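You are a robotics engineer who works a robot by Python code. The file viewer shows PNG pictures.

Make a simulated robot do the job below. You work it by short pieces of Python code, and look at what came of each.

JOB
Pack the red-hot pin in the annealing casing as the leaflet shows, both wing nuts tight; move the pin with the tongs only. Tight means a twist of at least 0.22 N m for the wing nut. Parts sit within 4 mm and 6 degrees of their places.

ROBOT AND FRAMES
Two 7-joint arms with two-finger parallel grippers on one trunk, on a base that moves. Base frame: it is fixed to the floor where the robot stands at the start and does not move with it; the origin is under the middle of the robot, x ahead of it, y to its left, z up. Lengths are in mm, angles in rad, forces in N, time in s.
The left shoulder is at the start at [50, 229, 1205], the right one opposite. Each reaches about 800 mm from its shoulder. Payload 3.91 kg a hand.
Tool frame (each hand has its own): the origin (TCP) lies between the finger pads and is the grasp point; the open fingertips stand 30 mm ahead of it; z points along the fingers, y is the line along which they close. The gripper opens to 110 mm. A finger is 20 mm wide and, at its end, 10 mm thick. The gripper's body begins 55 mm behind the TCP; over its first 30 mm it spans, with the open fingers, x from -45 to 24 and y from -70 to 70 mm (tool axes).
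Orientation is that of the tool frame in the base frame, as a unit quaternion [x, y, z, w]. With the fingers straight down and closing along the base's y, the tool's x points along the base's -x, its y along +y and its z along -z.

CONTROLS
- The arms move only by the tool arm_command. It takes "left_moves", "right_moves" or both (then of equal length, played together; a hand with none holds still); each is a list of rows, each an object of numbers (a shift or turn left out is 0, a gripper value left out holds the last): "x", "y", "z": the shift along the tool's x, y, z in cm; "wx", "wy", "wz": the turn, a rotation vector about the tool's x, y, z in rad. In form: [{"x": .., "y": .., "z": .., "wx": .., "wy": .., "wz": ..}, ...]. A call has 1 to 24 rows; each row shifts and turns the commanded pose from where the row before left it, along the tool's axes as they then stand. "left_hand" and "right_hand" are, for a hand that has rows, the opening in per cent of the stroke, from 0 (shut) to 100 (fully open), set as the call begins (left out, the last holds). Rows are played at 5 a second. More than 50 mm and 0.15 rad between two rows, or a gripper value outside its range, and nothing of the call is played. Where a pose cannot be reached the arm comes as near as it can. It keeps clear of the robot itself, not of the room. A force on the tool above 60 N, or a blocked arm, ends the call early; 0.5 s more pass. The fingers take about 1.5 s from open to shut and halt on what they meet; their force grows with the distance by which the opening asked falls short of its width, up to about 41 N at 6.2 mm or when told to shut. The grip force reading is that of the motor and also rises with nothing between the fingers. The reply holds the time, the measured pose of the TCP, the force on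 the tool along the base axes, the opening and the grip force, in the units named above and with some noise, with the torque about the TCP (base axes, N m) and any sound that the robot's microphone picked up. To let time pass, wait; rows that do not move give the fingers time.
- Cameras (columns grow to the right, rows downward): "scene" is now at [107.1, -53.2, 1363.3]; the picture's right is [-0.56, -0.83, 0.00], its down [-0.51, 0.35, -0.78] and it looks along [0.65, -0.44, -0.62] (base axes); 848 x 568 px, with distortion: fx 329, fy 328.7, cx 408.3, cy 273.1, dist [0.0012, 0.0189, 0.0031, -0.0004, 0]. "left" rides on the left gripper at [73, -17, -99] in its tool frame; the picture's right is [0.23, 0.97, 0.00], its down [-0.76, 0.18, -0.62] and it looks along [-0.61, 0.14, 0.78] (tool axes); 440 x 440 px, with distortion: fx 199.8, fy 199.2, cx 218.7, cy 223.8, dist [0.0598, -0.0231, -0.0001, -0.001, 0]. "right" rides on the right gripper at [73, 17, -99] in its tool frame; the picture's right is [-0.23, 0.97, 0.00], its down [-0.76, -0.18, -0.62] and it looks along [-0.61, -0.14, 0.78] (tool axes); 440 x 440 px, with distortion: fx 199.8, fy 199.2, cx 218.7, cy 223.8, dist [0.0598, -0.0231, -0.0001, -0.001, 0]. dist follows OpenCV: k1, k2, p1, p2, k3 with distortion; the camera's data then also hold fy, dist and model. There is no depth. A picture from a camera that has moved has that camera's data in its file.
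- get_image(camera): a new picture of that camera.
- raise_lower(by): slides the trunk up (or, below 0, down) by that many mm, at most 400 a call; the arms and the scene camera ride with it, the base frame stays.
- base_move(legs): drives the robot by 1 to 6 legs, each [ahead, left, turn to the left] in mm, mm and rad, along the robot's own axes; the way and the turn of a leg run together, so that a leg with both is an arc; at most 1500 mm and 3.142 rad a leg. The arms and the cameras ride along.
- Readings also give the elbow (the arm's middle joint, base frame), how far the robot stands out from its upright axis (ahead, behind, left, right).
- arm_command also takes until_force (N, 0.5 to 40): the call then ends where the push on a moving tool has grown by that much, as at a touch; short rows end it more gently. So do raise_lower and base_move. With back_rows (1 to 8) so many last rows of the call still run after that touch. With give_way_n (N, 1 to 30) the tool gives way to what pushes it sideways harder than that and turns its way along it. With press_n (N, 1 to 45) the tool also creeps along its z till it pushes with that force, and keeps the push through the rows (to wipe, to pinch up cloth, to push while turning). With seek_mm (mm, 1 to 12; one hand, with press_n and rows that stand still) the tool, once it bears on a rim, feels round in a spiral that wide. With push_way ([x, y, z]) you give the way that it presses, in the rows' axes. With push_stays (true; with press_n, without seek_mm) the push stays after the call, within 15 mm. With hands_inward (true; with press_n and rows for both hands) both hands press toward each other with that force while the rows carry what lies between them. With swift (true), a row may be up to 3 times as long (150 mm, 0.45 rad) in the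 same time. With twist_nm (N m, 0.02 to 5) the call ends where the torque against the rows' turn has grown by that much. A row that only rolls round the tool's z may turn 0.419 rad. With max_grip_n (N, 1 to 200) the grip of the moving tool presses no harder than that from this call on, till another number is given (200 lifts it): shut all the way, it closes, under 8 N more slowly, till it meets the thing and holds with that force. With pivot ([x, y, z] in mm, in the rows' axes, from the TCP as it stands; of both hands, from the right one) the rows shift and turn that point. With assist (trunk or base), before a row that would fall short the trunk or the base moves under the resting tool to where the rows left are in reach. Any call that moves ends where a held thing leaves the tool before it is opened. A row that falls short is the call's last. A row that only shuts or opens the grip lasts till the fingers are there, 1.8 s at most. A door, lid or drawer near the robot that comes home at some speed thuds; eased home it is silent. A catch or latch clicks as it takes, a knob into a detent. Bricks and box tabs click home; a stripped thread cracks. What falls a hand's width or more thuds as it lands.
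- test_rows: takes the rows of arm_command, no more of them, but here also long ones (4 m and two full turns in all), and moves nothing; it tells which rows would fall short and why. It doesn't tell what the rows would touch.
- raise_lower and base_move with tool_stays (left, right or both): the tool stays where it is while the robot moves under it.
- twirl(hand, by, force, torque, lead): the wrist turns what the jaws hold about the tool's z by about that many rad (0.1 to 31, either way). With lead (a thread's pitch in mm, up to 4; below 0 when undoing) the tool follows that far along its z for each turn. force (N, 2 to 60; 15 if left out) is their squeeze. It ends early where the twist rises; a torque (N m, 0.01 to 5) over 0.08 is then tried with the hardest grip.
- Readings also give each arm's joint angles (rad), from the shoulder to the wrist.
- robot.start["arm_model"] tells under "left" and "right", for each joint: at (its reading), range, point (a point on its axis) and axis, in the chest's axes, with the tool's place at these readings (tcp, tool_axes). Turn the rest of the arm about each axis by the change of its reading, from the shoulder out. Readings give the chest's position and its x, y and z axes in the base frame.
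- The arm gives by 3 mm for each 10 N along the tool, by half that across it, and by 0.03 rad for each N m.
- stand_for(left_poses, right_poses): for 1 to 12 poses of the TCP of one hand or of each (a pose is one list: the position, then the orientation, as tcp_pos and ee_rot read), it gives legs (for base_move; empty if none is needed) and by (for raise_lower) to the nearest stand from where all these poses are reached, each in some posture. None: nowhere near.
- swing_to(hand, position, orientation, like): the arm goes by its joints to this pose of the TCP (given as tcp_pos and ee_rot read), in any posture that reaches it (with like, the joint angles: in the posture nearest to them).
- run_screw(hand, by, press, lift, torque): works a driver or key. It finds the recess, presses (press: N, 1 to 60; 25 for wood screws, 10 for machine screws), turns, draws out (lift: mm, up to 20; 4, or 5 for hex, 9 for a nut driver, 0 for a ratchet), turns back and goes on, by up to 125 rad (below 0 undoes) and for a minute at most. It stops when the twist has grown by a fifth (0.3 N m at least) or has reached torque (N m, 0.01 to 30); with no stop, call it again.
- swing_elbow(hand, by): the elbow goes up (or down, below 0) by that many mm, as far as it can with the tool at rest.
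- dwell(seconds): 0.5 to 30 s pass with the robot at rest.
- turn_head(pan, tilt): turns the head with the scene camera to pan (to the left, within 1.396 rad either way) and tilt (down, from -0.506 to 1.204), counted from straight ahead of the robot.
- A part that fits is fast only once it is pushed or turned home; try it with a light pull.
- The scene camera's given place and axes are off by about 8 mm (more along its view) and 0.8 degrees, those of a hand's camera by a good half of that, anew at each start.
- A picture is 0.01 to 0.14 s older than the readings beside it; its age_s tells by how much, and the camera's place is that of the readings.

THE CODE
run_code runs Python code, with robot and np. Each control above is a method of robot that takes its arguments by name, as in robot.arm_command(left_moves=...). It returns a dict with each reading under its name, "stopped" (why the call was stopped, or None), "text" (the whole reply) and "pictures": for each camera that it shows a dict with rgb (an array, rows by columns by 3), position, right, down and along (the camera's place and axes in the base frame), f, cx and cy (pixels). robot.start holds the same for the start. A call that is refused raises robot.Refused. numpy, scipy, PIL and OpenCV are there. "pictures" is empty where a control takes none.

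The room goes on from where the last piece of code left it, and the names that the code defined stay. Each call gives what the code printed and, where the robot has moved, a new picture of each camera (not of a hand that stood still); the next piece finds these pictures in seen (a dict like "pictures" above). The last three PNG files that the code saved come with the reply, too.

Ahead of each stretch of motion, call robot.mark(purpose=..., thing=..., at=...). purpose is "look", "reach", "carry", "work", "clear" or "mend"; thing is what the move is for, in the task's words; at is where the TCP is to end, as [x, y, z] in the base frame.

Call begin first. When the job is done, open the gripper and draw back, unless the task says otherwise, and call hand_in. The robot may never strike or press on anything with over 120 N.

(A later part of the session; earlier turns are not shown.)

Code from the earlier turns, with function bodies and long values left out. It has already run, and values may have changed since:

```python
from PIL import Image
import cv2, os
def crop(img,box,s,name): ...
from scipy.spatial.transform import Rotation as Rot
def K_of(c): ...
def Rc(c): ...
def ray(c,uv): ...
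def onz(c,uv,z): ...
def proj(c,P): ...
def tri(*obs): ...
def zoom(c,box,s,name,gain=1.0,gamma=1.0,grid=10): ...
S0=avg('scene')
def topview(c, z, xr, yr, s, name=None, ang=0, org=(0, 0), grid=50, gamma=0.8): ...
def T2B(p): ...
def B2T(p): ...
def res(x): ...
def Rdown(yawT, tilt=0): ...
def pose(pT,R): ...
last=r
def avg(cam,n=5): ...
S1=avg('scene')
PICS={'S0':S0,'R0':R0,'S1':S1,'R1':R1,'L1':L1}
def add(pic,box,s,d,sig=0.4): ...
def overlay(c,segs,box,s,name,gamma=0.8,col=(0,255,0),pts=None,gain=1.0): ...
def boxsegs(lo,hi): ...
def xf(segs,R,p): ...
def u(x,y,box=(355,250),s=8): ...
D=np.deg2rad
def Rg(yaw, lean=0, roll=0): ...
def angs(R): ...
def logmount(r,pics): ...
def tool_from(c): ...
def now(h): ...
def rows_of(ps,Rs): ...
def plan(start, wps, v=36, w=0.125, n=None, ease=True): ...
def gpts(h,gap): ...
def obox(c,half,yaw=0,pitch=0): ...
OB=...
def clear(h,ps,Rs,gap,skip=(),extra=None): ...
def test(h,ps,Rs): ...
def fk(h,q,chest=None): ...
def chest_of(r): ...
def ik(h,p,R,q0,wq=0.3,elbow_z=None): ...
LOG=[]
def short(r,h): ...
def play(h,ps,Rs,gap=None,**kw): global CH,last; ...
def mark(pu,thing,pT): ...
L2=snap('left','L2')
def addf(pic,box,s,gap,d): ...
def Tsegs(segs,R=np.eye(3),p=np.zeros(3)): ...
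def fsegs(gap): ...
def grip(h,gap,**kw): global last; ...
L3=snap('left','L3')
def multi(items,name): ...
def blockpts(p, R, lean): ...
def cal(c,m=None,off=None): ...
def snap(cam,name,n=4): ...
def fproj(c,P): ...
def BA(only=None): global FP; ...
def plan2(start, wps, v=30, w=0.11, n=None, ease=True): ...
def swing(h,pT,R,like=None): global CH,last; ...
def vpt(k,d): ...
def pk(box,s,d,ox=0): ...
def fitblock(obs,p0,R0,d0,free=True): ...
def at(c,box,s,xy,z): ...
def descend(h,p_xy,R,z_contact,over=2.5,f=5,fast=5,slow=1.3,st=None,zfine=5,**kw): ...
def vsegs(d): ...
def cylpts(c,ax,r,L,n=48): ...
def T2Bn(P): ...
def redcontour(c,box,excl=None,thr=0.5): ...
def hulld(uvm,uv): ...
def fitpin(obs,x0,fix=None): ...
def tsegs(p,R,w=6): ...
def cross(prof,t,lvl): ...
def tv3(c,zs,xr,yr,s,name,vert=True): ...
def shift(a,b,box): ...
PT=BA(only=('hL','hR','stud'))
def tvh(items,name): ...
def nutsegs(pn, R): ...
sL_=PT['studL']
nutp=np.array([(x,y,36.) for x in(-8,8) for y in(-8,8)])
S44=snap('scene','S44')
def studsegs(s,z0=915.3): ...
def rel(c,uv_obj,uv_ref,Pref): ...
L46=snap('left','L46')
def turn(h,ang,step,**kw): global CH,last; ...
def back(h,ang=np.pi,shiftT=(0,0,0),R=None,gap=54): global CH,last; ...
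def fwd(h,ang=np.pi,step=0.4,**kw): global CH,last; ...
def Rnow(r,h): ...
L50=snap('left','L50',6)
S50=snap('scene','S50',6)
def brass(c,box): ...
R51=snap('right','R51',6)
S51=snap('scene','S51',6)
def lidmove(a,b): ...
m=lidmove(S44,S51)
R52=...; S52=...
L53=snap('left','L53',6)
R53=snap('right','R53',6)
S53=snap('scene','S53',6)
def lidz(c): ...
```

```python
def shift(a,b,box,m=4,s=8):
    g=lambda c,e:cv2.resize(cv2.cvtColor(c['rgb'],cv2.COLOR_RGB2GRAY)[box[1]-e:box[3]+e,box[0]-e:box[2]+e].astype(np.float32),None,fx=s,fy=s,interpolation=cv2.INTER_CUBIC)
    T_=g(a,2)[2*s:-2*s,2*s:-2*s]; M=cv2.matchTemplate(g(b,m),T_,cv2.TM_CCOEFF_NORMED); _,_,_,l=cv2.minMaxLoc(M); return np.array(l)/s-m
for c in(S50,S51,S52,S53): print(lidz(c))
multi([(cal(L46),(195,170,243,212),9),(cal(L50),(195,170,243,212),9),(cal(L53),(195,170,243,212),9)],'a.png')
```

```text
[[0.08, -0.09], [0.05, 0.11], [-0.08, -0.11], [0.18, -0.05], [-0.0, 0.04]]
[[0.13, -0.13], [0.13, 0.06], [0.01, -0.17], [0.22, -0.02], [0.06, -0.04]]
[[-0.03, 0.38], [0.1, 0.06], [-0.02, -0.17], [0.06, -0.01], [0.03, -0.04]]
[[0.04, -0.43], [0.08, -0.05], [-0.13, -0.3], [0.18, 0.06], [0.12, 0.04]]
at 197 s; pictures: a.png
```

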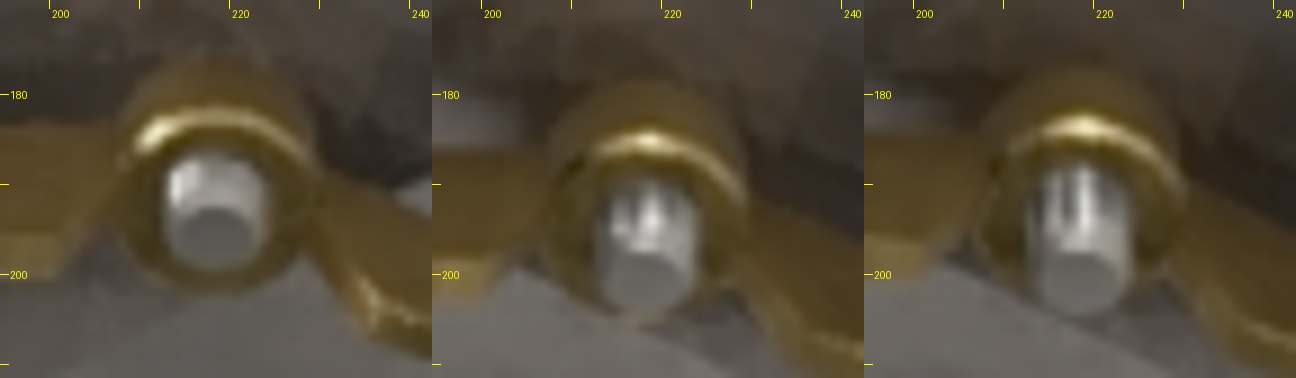

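```python
r=back('left',shiftT=(0,0.2,-0.4),R=Rnow(last,'left'))
r=fwd('left',step=0.2,twist_nm=0.08)
L54=snap('left','L54',6); R54=snap('right','R54',6); S54=snap('scene','S54',6)
print(brass(R54,(186,108,226,146)),lidz(S54))
multi([(cal(R53),(170,100,260,175),5),(cal(R54),(170,100,260,175),5),(cal(L54),(195,170,243,212),9)],'a.png')
```

```text
left t 201.8 stop: stopped in row 8 (left hand): the torque grew by the amount asked; the commanded pose is now the measured one tcp [182.6 -78.6 951.5] [39.4  0.1  0.1] F [-0.2  0.1  0.3] T [-0.01  0.02 -0.04] gap 44.4 grip 40.8 q [1.478, -0.047, -1.7, 1.56, -1.663, 1.442, -0.838] elb [ 174.  220. 1180.]
    ["left joints allow a turn about the tool's z of: [2.094, -3.84]", 'stopped in row 8 (left hand): the torque grew by the amount asked; the commanded pose is now the measured one']
[204.28547362 133.82649546] [[0.11, 0.15], [0.17, -0.13], [-0.19, -0.49], [0.14, 0.13], [0.21, 0.09]]
at 202 s; pictures: scene, left, a.png
```

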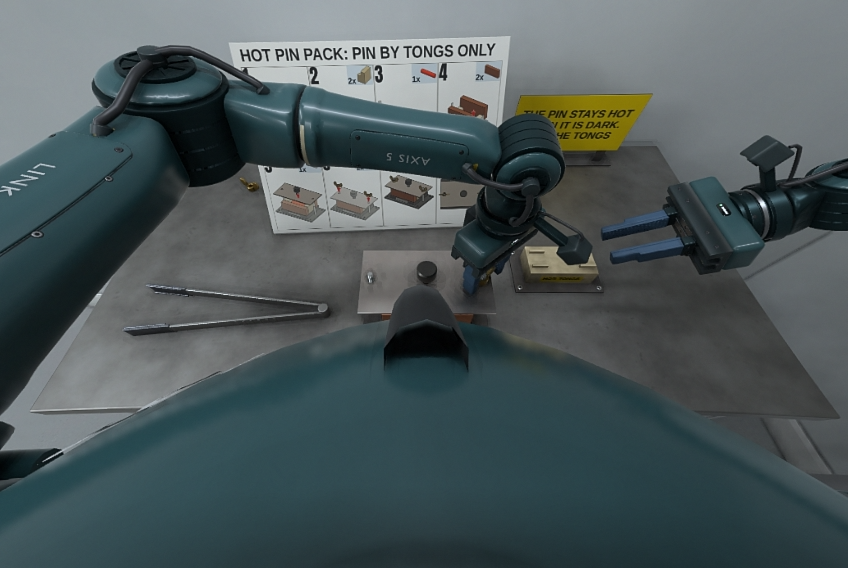

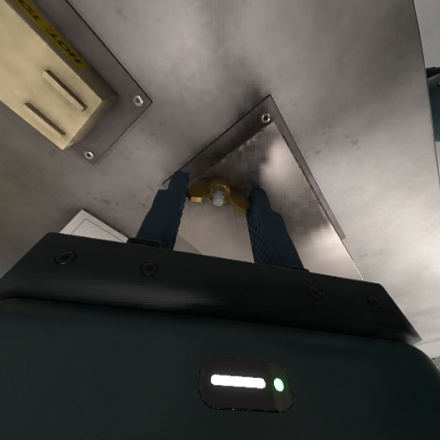

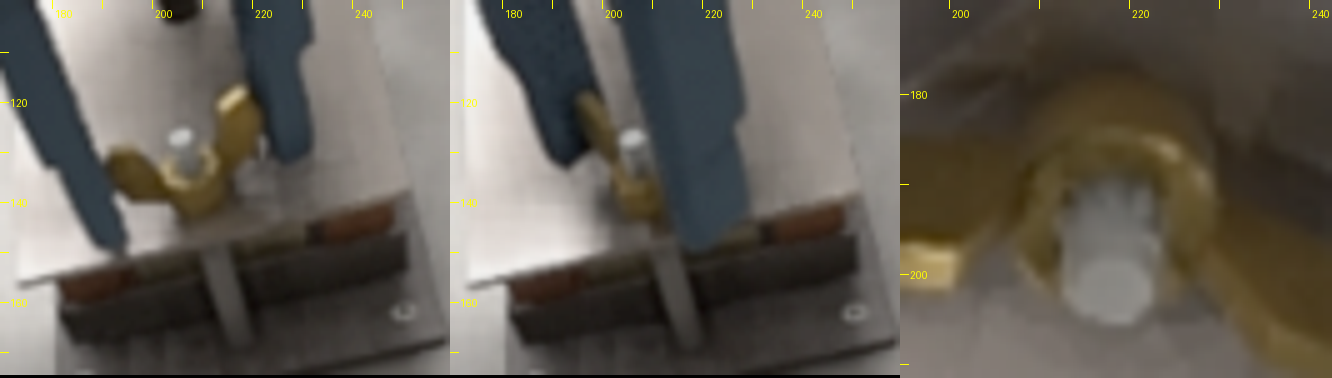

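```python
def tighten(h,ang,step,tw):
    global last
    n=int(round(ang/step)); r=robot.arm_command(**{h+'_moves':[{'wz':ang/n}]*n+[{},{},{}]},twist_nm=tw); last=r; LOG.append(r); short(r,h); return r
mark('work','wing nut on the right stud (tighten)',B2T(last['left_tcp_pos']))
r=tighten('left',0.08,0.01,0.3)
```

```text
left t 204.1 stop: None tcp [182.6 -78.6 951.5] [35.   0.   0.2] F [ 2.3 -0.8  1. ] T [0.   0.04 0.08] gap 44.4 grip 40.7 q [1.48, -0.047, -1.702, 1.562, -1.662, 1.44, -0.915] elb [ 174.  220. 1180.]
    ["left joints allow a turn about the tool's z of: [2.094, -4.189]"]
at 204 s; pictures: scene, left
```

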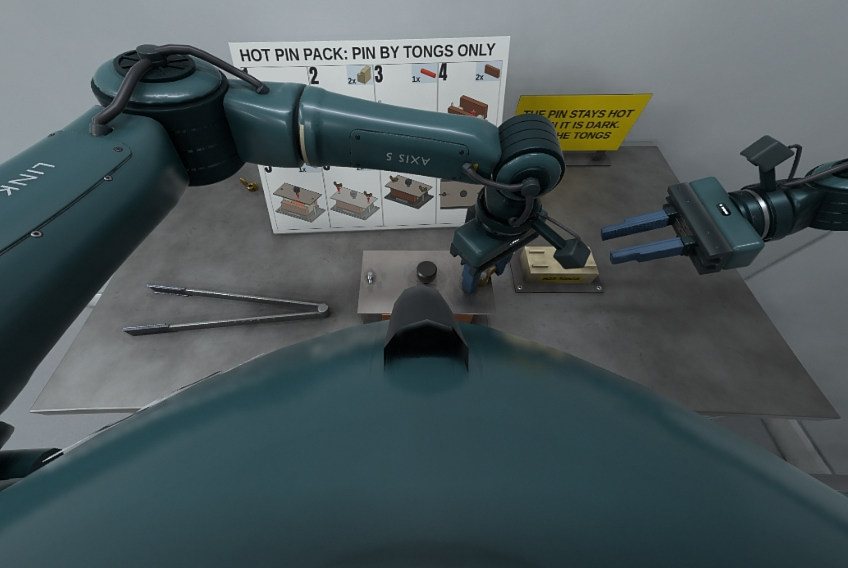

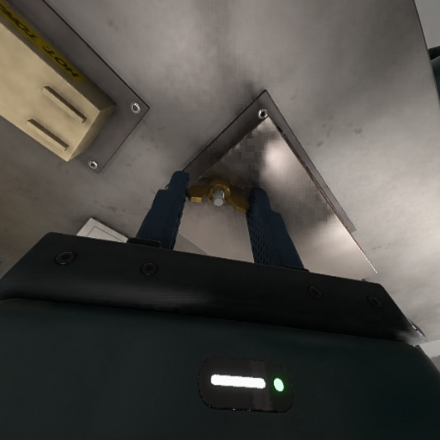

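```python
r=tighten('left',0.4,0.02,0.24)
S55=snap('scene','S55',6); print(lidz(S55))
```

```text
left t 208.8 stop: None tcp [182.6 -78.6 951.4] [12.2  0.1  0. ] F [-0.7  0.6 -0.1] T [0.01 0.03 0.09] gap 44.4 grip 41.5 q [1.489, -0.049, -1.71, 1.559, -1.651, 1.431, -1.312] elb [ 175.  220. 1182.]
    ["left joints allow a turn about the tool's z of: [1.571, -4.363]"]
[[0.03, 0.02], [0.09, -0.39], [-0.14, -0.5], [0.18, 0.12], [0.38, -0.04]]
at 209 s; pictures: scene, left
```

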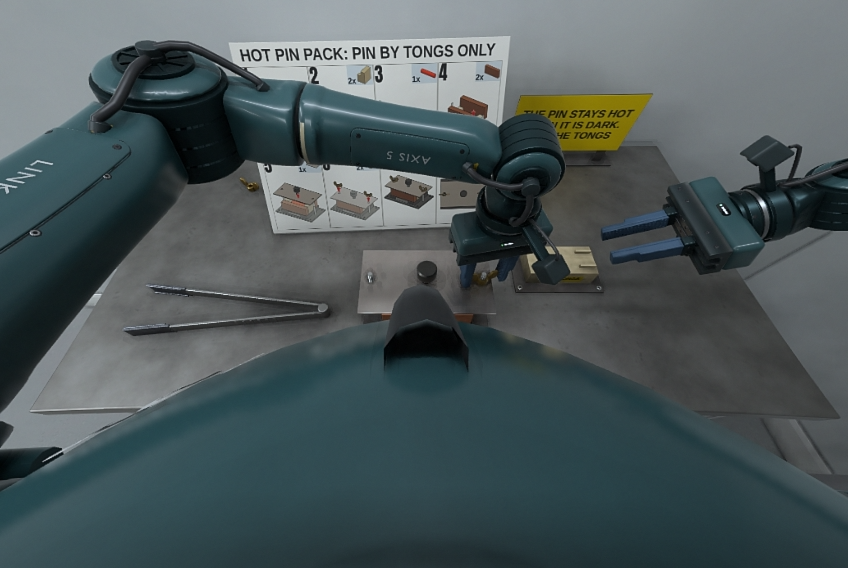

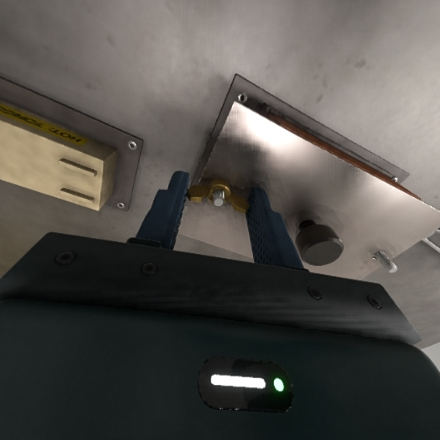

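```python
r=robot.arm_command(left_moves=[{'wz':-0.22}]*3); last=r; short(r,'left')
S56=snap('scene','S56',6); print(lidz(S56)); L56=snap('left','L56'); yawR=angs(tool_from(L56)[1])[0]; pR=B2T(r['left_tcp_pos']); print(yawR,pR,tool_from(L56)[0])
mark('clear','wing nut on the right stud',pR+[0,0,45])
r=grip('left',58)
tvh([(L2,861,445,367,30,7),(L3,861,445,367,30,7),(L3,873,445,367,30,7)],'a.png')
```

```text
left t 209.8 stop: None tcp [182.6 -78.7 951.6] [49.8 -0.2  0.3] F [ 0.2  0.8 -0.1] T [-0.01  0.01 -0.06] gap 44.4 grip 41.0 q [1.475, -0.047, -1.696, 1.56, -1.667, 1.445, -0.656] elb [ 179.  220. 1181.]
    ["left joints allow a turn about the tool's z of: [2.269, -3.665]"]
[[0.14, -0.03], [0.08, -0.17], [-0.15, -0.54], [0.18, -0.05], [0.24, 0.04]]
49.845078809743015 [182.55087667 -78.66179141 951.6       ] [182.25662397 -79.08324435 950.30779001]
left t 210.4 stop: None tcp [182.5 -78.7 951.6] [49.9 -0.1  0.2] F [ 0.  -1.1 -0.7] T [-0.01 -0.01  0.03] gap 58.6 grip 0.1 q [1.477, -0.047, -1.698, 1.56, -1.667, 1.445, -0.654] elb [ 179.  220. 1181.]
    ["left joints allow a turn about the tool's z of: [2.269, -3.665]"]
at 210 s; pictures: scene, left, a.png
```

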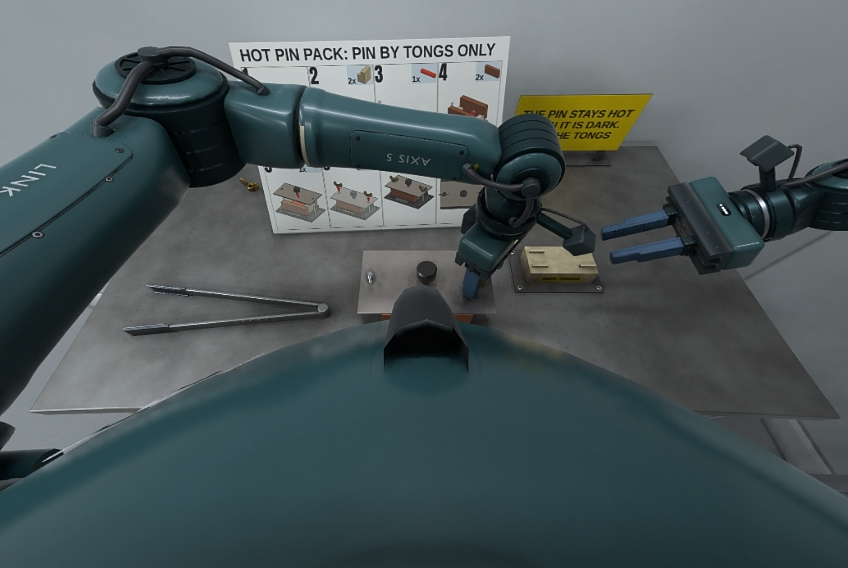

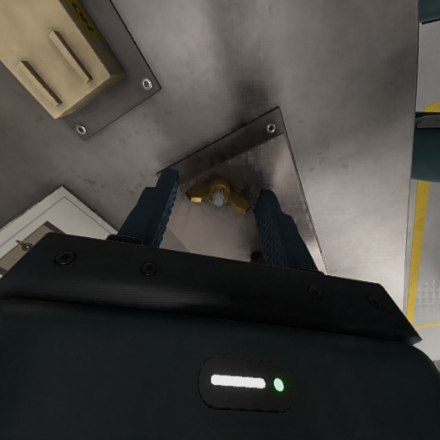

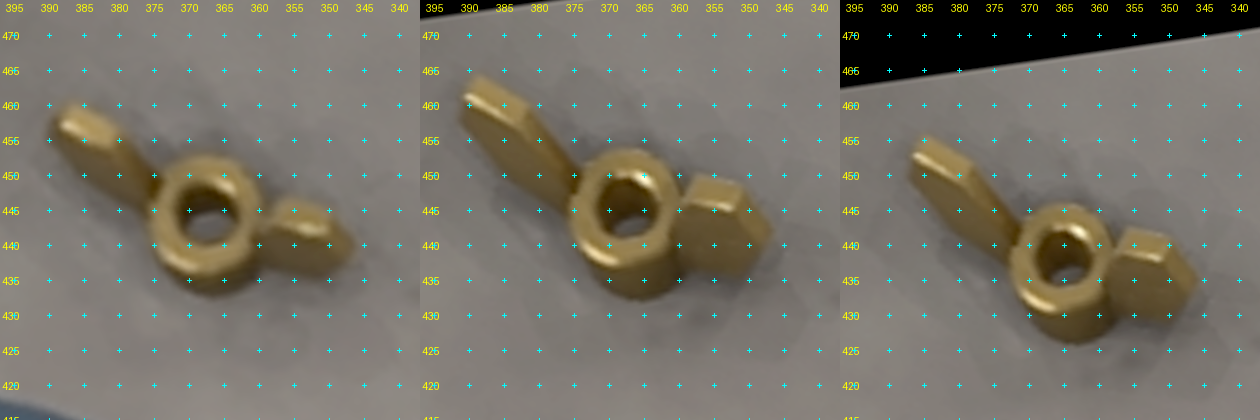

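```python
lb=PT['leafBL']; print(lb)
# refit the leaflet board from its corners
c=cal(S1); TL=B2T(tri((c,(225.7,37.6)),(cal(S0),(296,138.5)))[0]); TR=B2T(tri((c,(510.5,31.4)),(cal(S0),(456,127.5)))[0]); BRr=B2T(tri((c,(492.2,222.6)),(cal(S0),(465.5,237.5)))[0]); print(TL,TR,BRr)
ey=(TL-TR+lb-BRr); W_=np.linalg.norm(ey)/2; ey/=np.linalg.norm(ey); ez=(TL+TR-lb-BRr)/2; H_=np.linalg.norm(ez); ez-=ey*(ez@ey); ez/=np.linalg.norm(ez); ex=np.cross(ey,ez)
OB['leaflet']=((TL+TR+lb+BRr)/4+ex*2,np.array([3,W_/2+1,H_/2+1]),np.c_[ex,ey,ez]); OB['leafback']=obox((400,82,854),(85,214,4),3.1)
OB['nutR']=obox((183.3,-78.2,927),(4,23,12),yawR); OB.pop('nut1',None)
n2=np.array([445,367.3]); yn2=156.7
st=now('left')
ps,Rs=plan(st,[(st[0]+[0,0,44],yawR+5,0),((215,130,1003),90,0),((320,380,975),135,0),((425,405,940),155,0),((n2[0],n2[1]+2,922),yn2,0)],v=40,w=0.13)
print(len(ps),clear('left',ps[2:],Rs[2:],58),clear('left',[ps[-1],np.r_[n2,885]],[Rs[-1]]*2,58),test('left',ps+[np.r_[n2,885]],Rs+[Rs[-1]]))
q=np.array(last['left_joint angles'])
for p_,R_ in list(zip(ps,Rs))[::2]+[(np.r_[n2,885],Rs[-1])]: q,e=ik('left',p_,R_,q)
print(q.round(2),fk('left',q)[2].round())
```

```text
[320.82636762 292.1678446  854.98702943]
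[ 466.49288167  299.17483812 1117.02163427] [ 494.60552851 -117.88864892 1115.24663158] [ 349.54250783 -127.79696876  851.98890906]
21 {'leaflet': 11.4, 'studL': 36.7, 'studR': 36.3, 'knob': 23.3, 'nutR': 29.7} {'leaflet': 10.4, 'leafback': 29.1, 'table': 3.0} every row is in reach
[ 1.35  0.41 -1.62  0.46 -1.54  1.33 -0.36] [[-132.  189. 1211.]
 [-132.  254. 1211.]
 [ -49.  291. 1192.]
 [ 153.  360. 1146.]
 [ 247.  376. 1124.]
 [ 445.  367. 1075.]
 [ 445.  367. 1020.]]
at 210 s; pictures: scene
```

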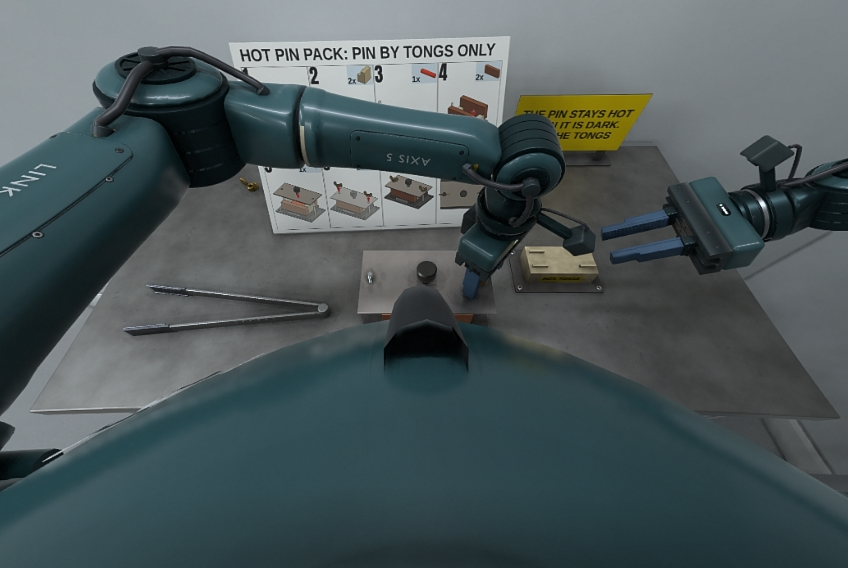

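```python
q=np.array(last['left_joint angles']); p_,R_,pts=fk('left',q); w=pts[5]; fa=(pts[5]-pts[4]); fa/=np.linalg.norm(fa); ax=np.cross(fa,R_[:,2]); ax/=np.linalg.norm(ax); print(w,ax)
P=[T2B(w+ax*t) for t in np.arange(-70,71,10)]
overlay(cal(S56),[],(470,100,600,230),7,'a.png',pts=P,gamma=0.7)
print(fproj(cal(S56),np.array(P)).round(0).tolist())
```

```text
[ 181.8257257   -78.08866475 1140.50283115] [ 0.99895613 -0.04557123  0.00314797]
[[535.0, 214.0], [534.0, 205.0], [532.0, 196.0], [530.0, 188.0], [529.0, 180.0], [527.0, 173.0], [526.0, 165.0], [524.0, 158.0], [523.0, 151.0], [522.0, 145.0], [520.0, 138.0], [519.0, 132.0], [518.0, 126.0], [517.0, 120.0], [516.0, 114.0]]
at 210 s; pictures: a.png
```

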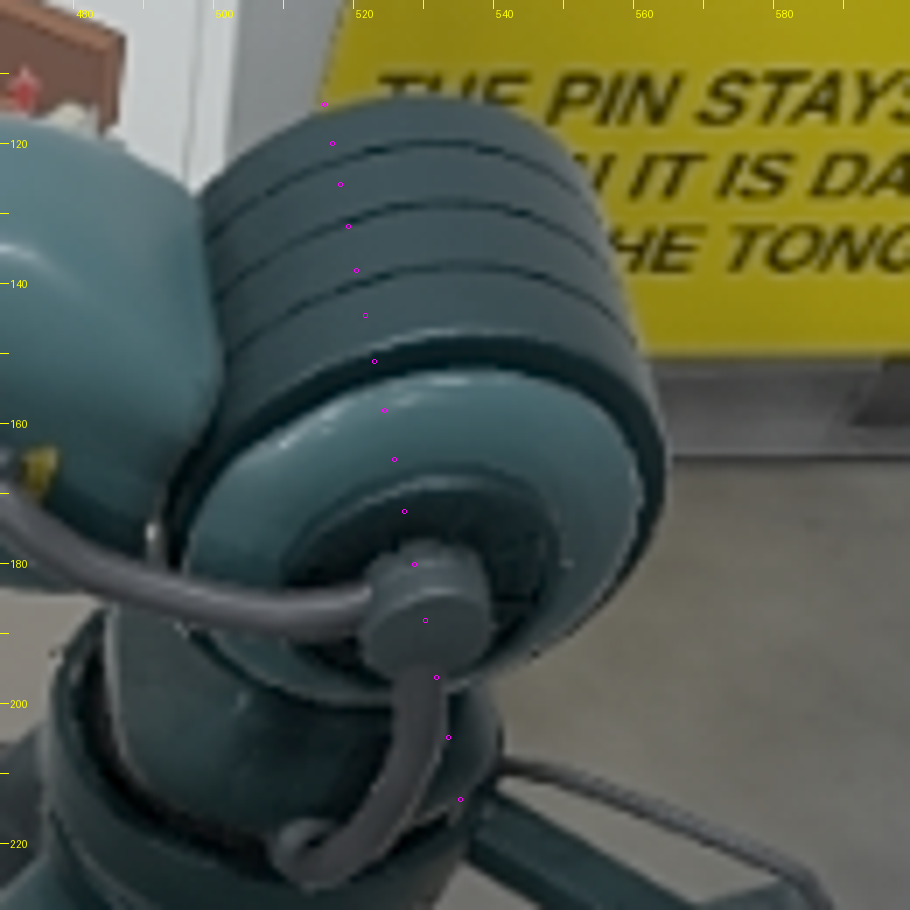

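```python
mark('reach','far wing nut',np.r_[n2,886])
r=play('left',ps,Rs)
L57=snap('left','L57'); p,R=tool_from(L57); print(p,angs(R))
tvh([(L57,860.7,445,367,30,11),(L57,873,445,367,30,11)],'a.png')
```

```text
left t 214.9 stop: None tcp [445.2 369.5 921.5] [156.7  -0.1  -0. ] F [-0.2 -0.2  0.8] T [-0.03 -0.01  0.  ] gap 58.6 grip 0.1 q [1.414, 0.473, -1.618, 0.569, -1.545, 1.391, -0.314] elb [ 150.  374. 1162.]
    ["left joints allow a turn about the tool's z of: [2.618, -3.316]"]
[445.22699536 369.29414833 920.09509589] [156.65536196  -0.13563651  -0.11752309]
at 215 s; pictures: scene, left, a.png
```

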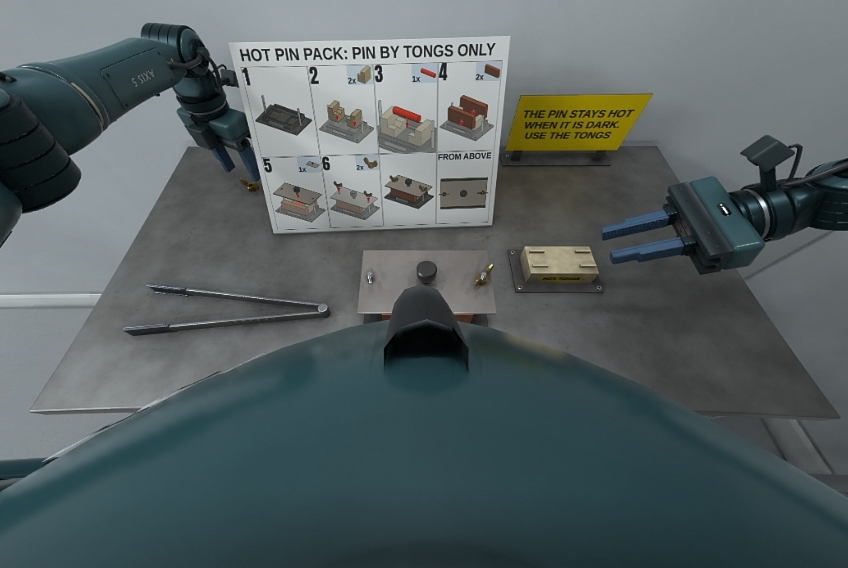

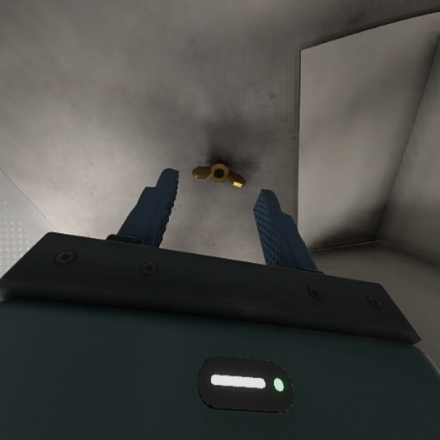

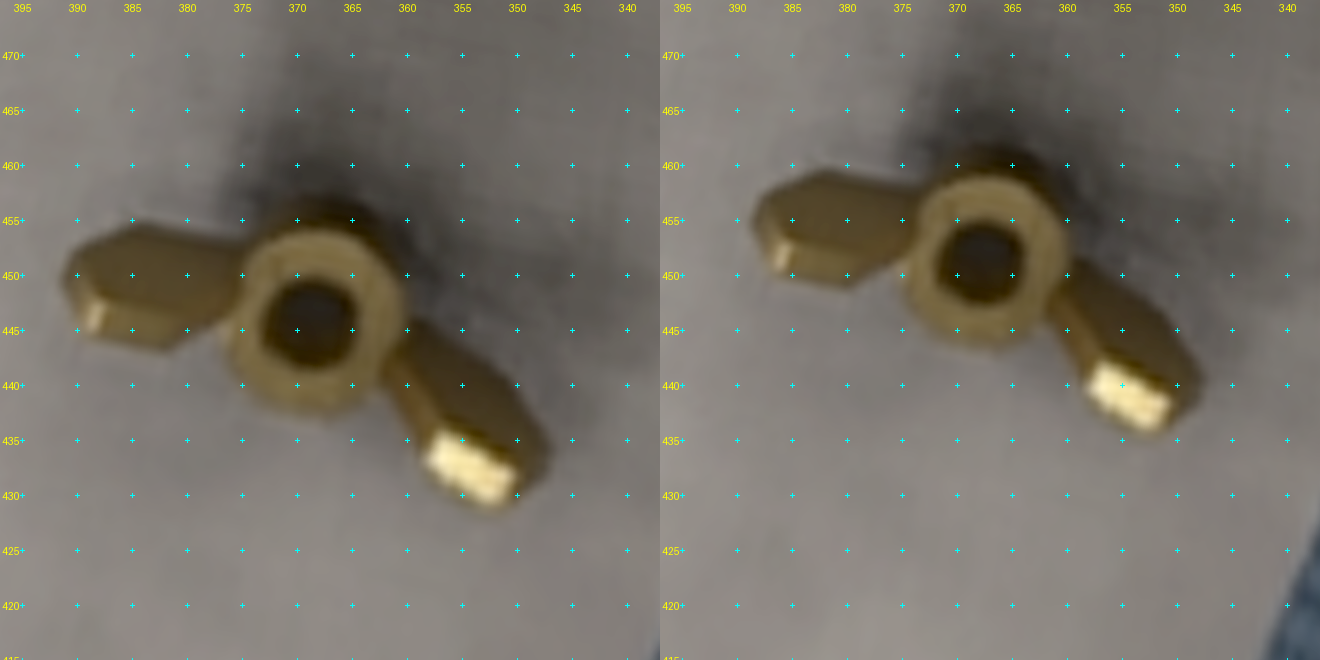

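```python
import inspect
c=snap('left','L58'); p,R=tool_from(c); print(p.round(1),angs(R).round(1))
print(tool_from(PICS['L57'])[0].round(1))
Rn=Rot.from_euler('z',D(155.5)).as_matrix()
off=p-tool_from(PICS['L57'])[0]
pn=np.array([445.6,368.7,850.0])
multi([(cal(c),(120,140,330,350),4,nutsegs(pn+off*[1,1,0],Rn)),(cal(c),(120,140,330,350),4)],'a.png')
Image.fromarray(c['rgb'].astype(np.uint8)).resize((880,880)).save('b.png')
```

```text
[445.2 369.3 920.1] [156.7  -0.1  -0.1]
[445.2 369.3 920.1]
at 215 s; pictures: a.png, b.png
```

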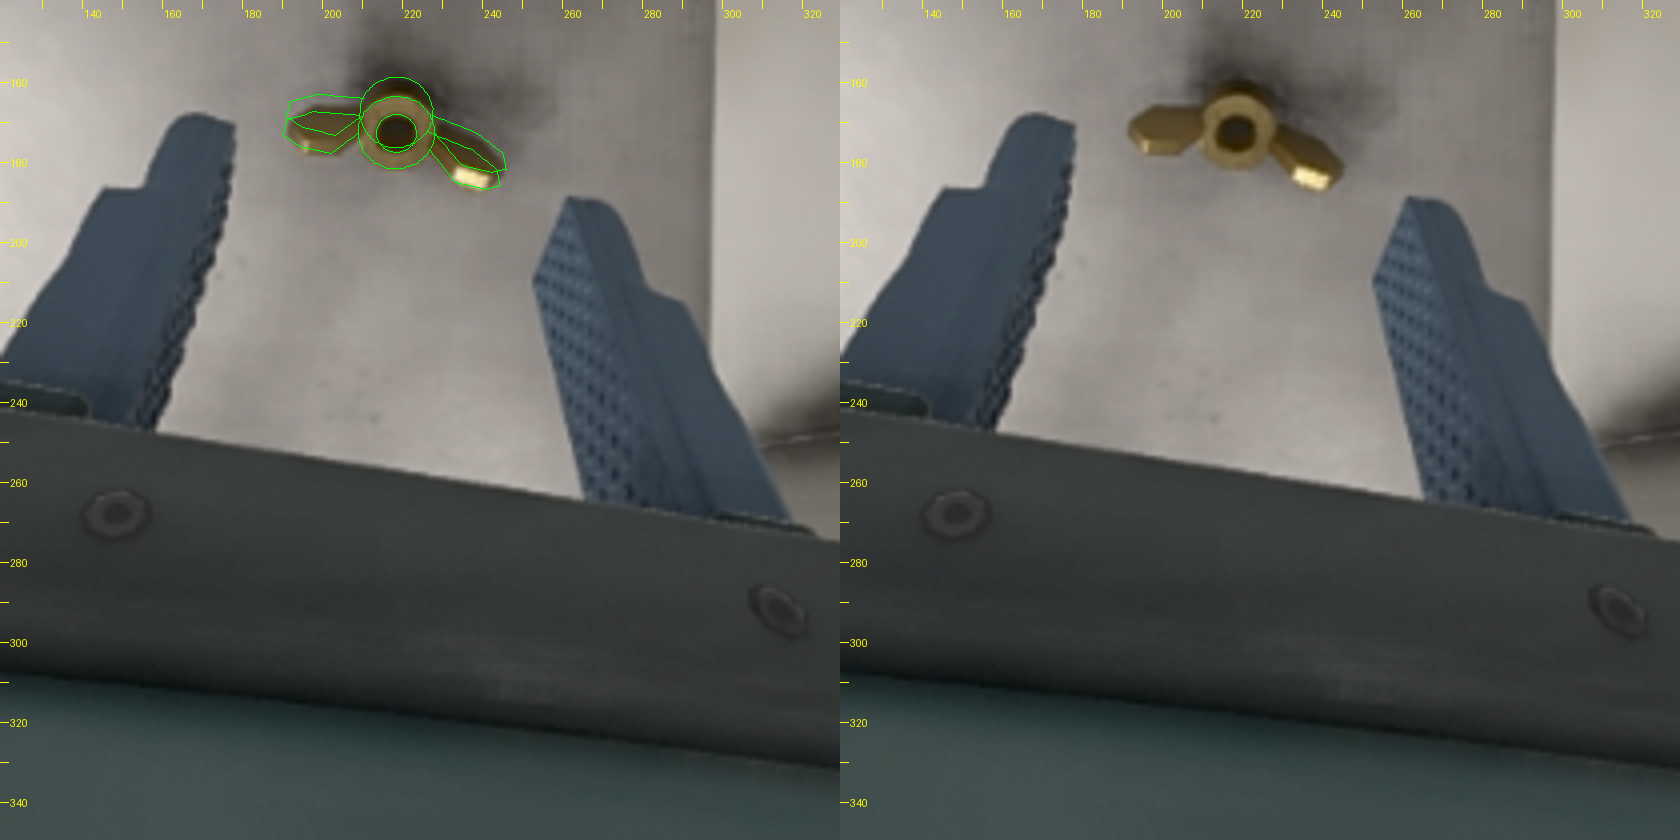

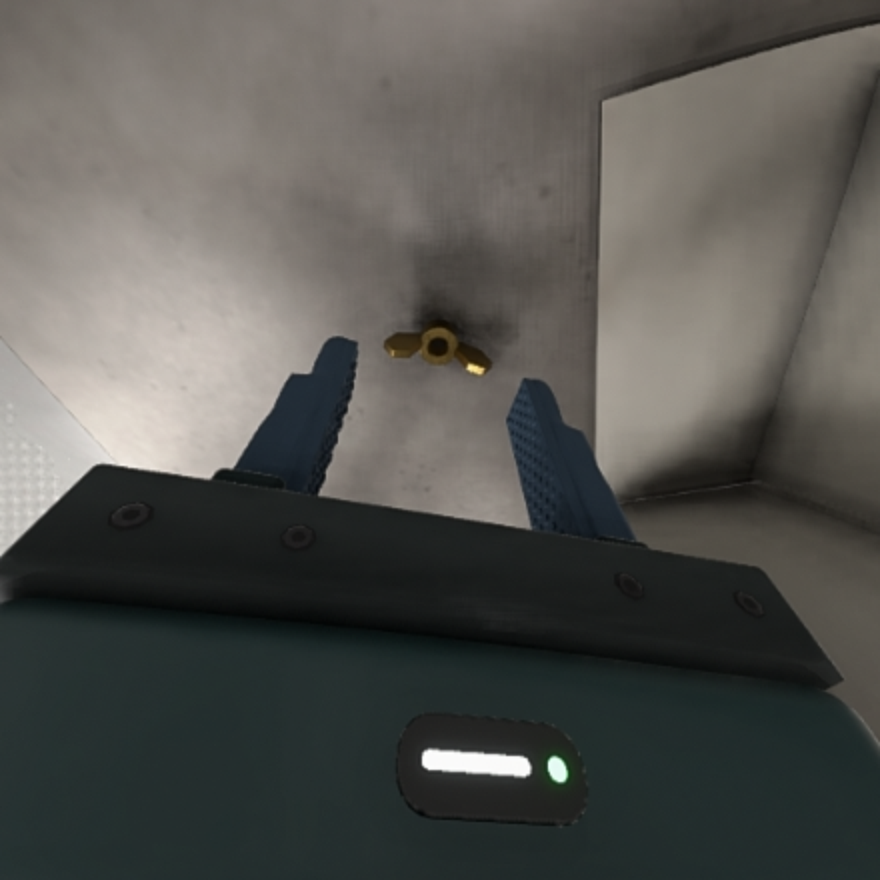

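```python
st=tool_from(PICS['L58'])
pG=np.array([445.6,368.7,885.3])
ps,Rs=plan(st,[(pG,155.5,0)],v=12)
print(len(ps),clear('left',ps,Rs,58.6))
mark('reach','wing nut',pG)
r=play('left',ps,Rs)
r=grip('left',0)
c=snap('left','L59'); p,R=tool_from(c); print(p.round(1),angs(R).round(1))
multi([(cal(c),(140,150,320,330),5,nutsegs(p+R@np.array([0,0,35.5]),R@np.diag([-1,1,-1]))),(cal(c),(140,150,320,330),5)],'a.png')
```

```text
6 {'leaflet': 11.5, 'leafback': 30.4, 'table': 3.3}
left t 216.3 stop: None tcp [445.9 368.6 886.8] [155.4  -0.2  -0.2] F [-0.3 -0.3  0.3] T [-0.02  0.01 -0.01] gap 58.6 grip 0.0 q [1.353, 0.403, -1.611, 0.435, -1.539, 1.337, -0.398] elb [ 152.  357. 1147.]
    ["left joints allow a turn about the tool's z of: [2.618, -3.316]"]
left t 217.3 stop: None tcp [445.9 368.3 886.8] [155.4  -0.2  -0.2] F [-0.6  0.4 -0.4] T [ 0.03 -0.01  0.  ] gap 44.4 grip 40.7 q [1.353, 0.403, -1.611, 0.436, -1.539, 1.337, -0.398] elb [ 152.  357. 1147.]
    ["left joints allow a turn about the tool's z of: [2.618, -3.316]"]
[446.6 368.4 886.9] [155.6  -0.   -0.2]
at 217 s; pictures: scene, left, a.png
```

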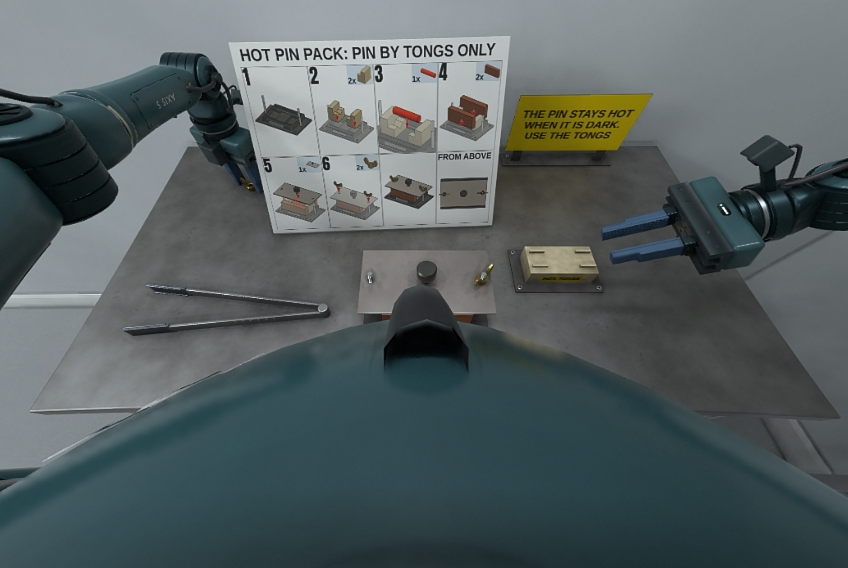

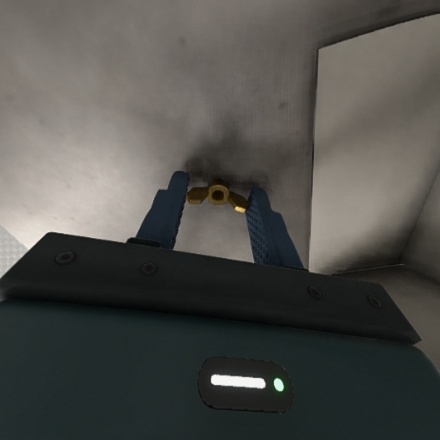

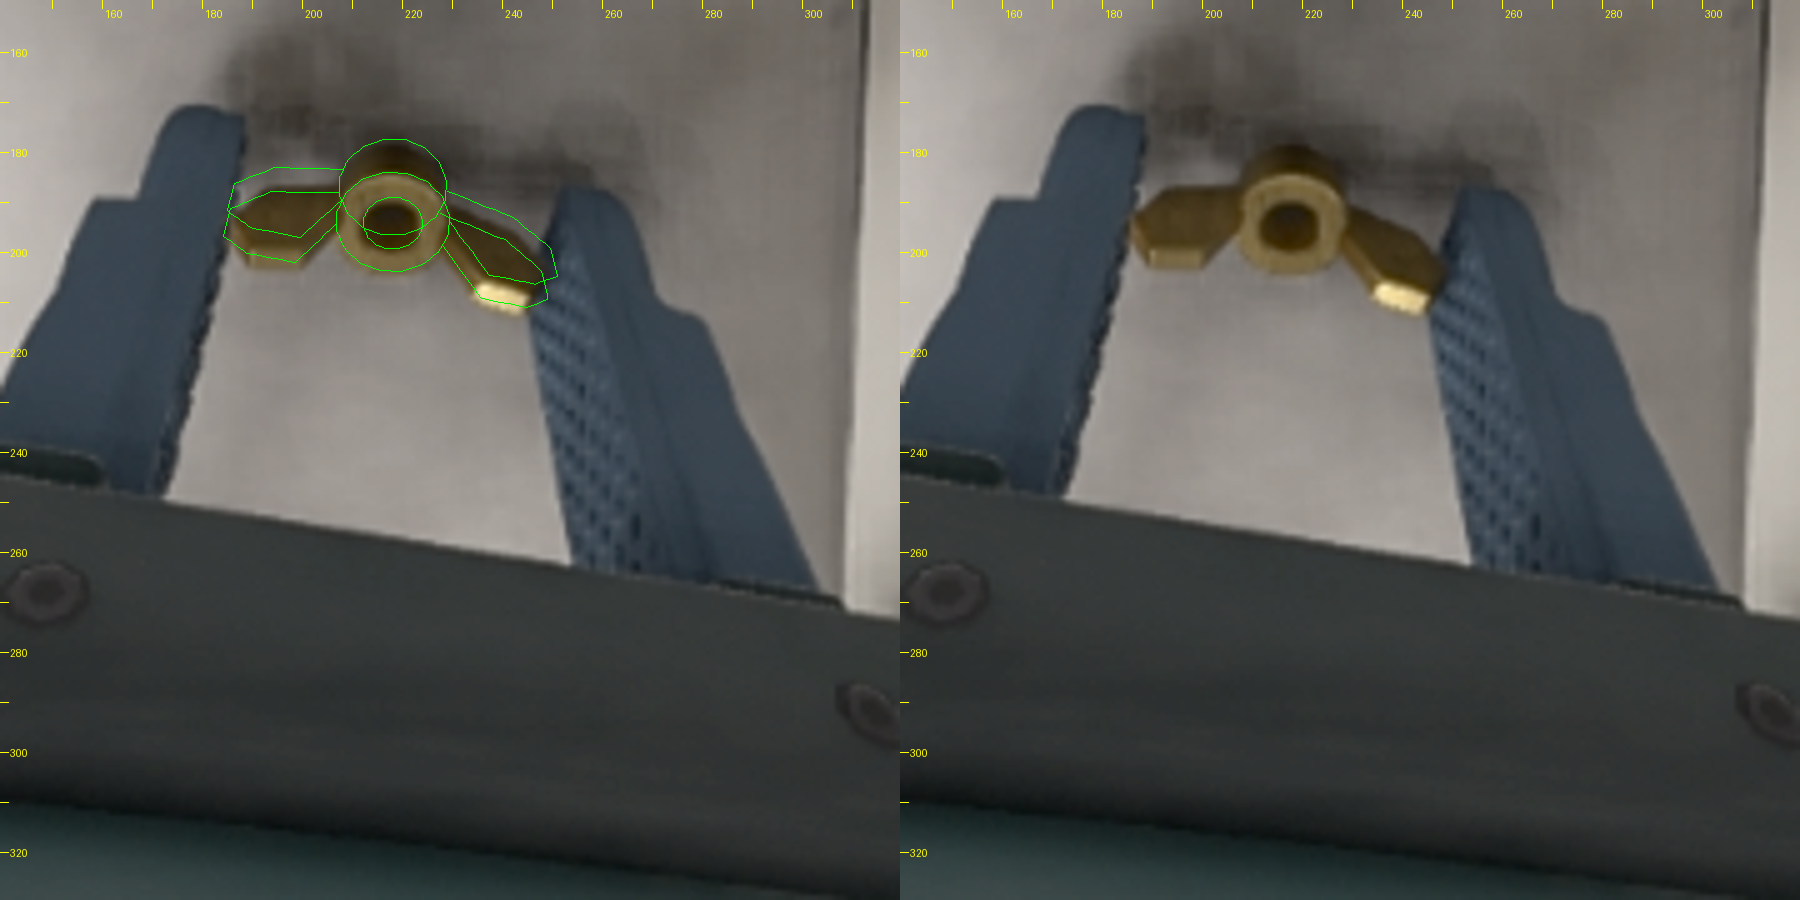

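```python
st=tool_from(PICS['L59'])
pH=np.array([sL_[0],sL_[1],976.0])
wps=[(np.array([444,376,912.]),156,0),(np.array([420,402,945.]),158,0),(np.array([320,380,975.]),172,0),(np.array([215,200,992.]),208,0),(np.array([184,100,986.]),224,0),(pH,225,0)]
ps,Rs=plan(st,wps,v=32,w=0.11)
print(len(ps),clear('left',ps,Rs,44.4,extra=nutp))
for i in range(0,len(ps)-1): print(i,ps[i+1].round(),angs(Rs[i+1]).round(),clear('left',ps[i:i+2],Rs[i:i+2],44.4,extra=nutp))
print(test('left',ps,Rs))
```

```text
19 {'leaflet': 13.6, 'leafback': 39.4, 'studL': 6.8, 'brick1': 39.2, 'brick2': 34.3, 'knob': 38.8, 'table': 7.7, 'V2': 28.6, 'lid': 24.5}
0 [445. 373. 905.] [156.  -0.  -0.] {'leaflet': 13.6, 'leafback': 39.4, 'table': 7.7}
1 [436. 389. 929.] [157.  -0.  -0.] {'leaflet': 16.3, 'table': 28.6}
2 [417. 402. 947.] [158.  -0.  -0.] {'leaflet': 23.3}
3 [389. 399. 959.] [161.  -0.  -0.] {'leaflet': 29.2}
4 [360. 393. 967.] [165.  -0.  -0.] {'leaflet': 37.6}
5 [331. 384. 973.] [170.  -0.  -0.] {}
6 [305. 370. 978.] [176.  -0.  -0.] {}
7 [284. 348. 982.] [-179.   -0.   -0.] {}
8 [268. 322. 985.] [-173.   -0.   -0.] {}
9 [254. 295. 988.] [-168.   -0.   -0.] {}
10 [241. 267. 990.] [-163.   -0.   -0.] {}
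11 [230. 238. 991.] [-159.   -0.   -0.] {}
12 [219. 210. 992.] [-154.   -0.   -0.] {}
13 [208. 181. 992.] [-149.   -0.   -0.] {}
14 [198. 152. 991.] [-144.   -0.   -0.] {}
15 [190. 122. 989.] [-139.   -0.   -0.] {'studL': 23.6, 'lid': 37.6}
16 [183.  97. 985.] [-136.   -0.   -0.] {'studL': 12.9, 'V2': 39.5, 'lid': 33.4}
17 [182.  89. 976.] [-135.   -0.   -0.] {'studL': 6.8, 'brick1': 39.2, 'brick2': 34.3, 'knob': 38.8, 'V2': 28.6, 'lid': 24.5}
every row is in reach
at 217 s; pictures: scene
```

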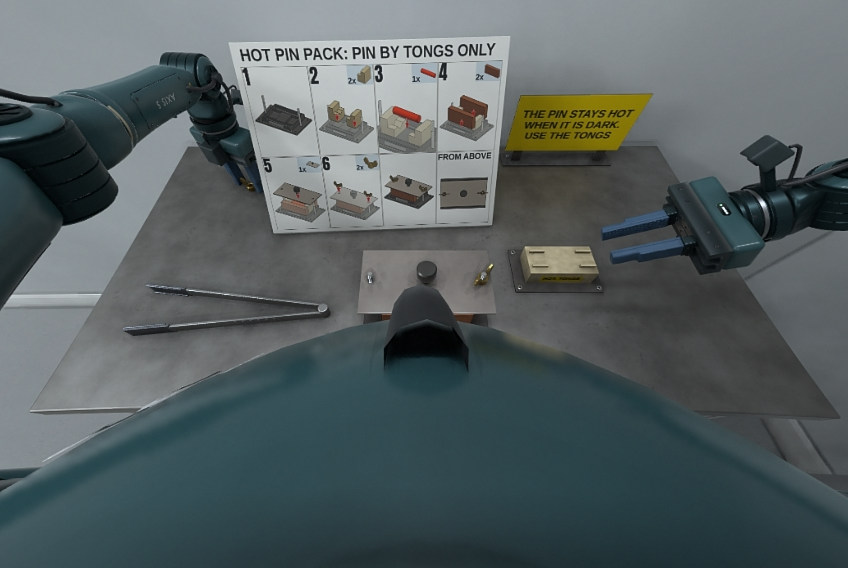

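```python
mark('carry','wing nut',np.array([sL_[0],sL_[1],956.]))
r=play('left',ps,Rs)
c=snap('left','L60'); p,R=tool_from(c); print(p.round(1),angs(R).round(1))
cs=snap('scene','S60'); cr=snap('right','R60')
pn=p+R@np.array([0,0,35.0]); Rn=R@np.diag([-1,1,-1])
segs=nutsegs(pn,Rn)+studsegs(sL_)
def box_at(c,P,h):
    u,v=fproj(cal(c),T2B(P))[0]; return (int(u-h),int(v-h),int(u+h),int(v+h))
multi([(cal(c),(170,140,270,240),8,segs),(cal(c),(170,140,270,240),8)],'a.png')
b1=box_at(cs,sL_,25); b2=box_at(cr,sL_,25)
multi([(cal(cs),b1,9,segs),(cal(cs),b1,9),(cal(cr),b2,9,segs),(cal(cr),b2,9)],'b.png')
```

```text
left t 221.4 stop: None tcp [179.3  90.3 973.9] [-135.     0.4    0. ] F [-0.3  0.3  0.2] T [ 0.03 -0.02  0.  ] gap 44.4 grip 41.5 q [1.484, 0.506, -1.639, 2.037, -1.691, 1.511, 2.318] elb [ 150.  388. 1189.]
    ["left joints allow a turn about the tool's z of: [5.236, -0.698]"]
[180.2  90.3 974. ] [-135.     0.3    0.1]
at 221 s; pictures: scene, left, a.png, b.png
```

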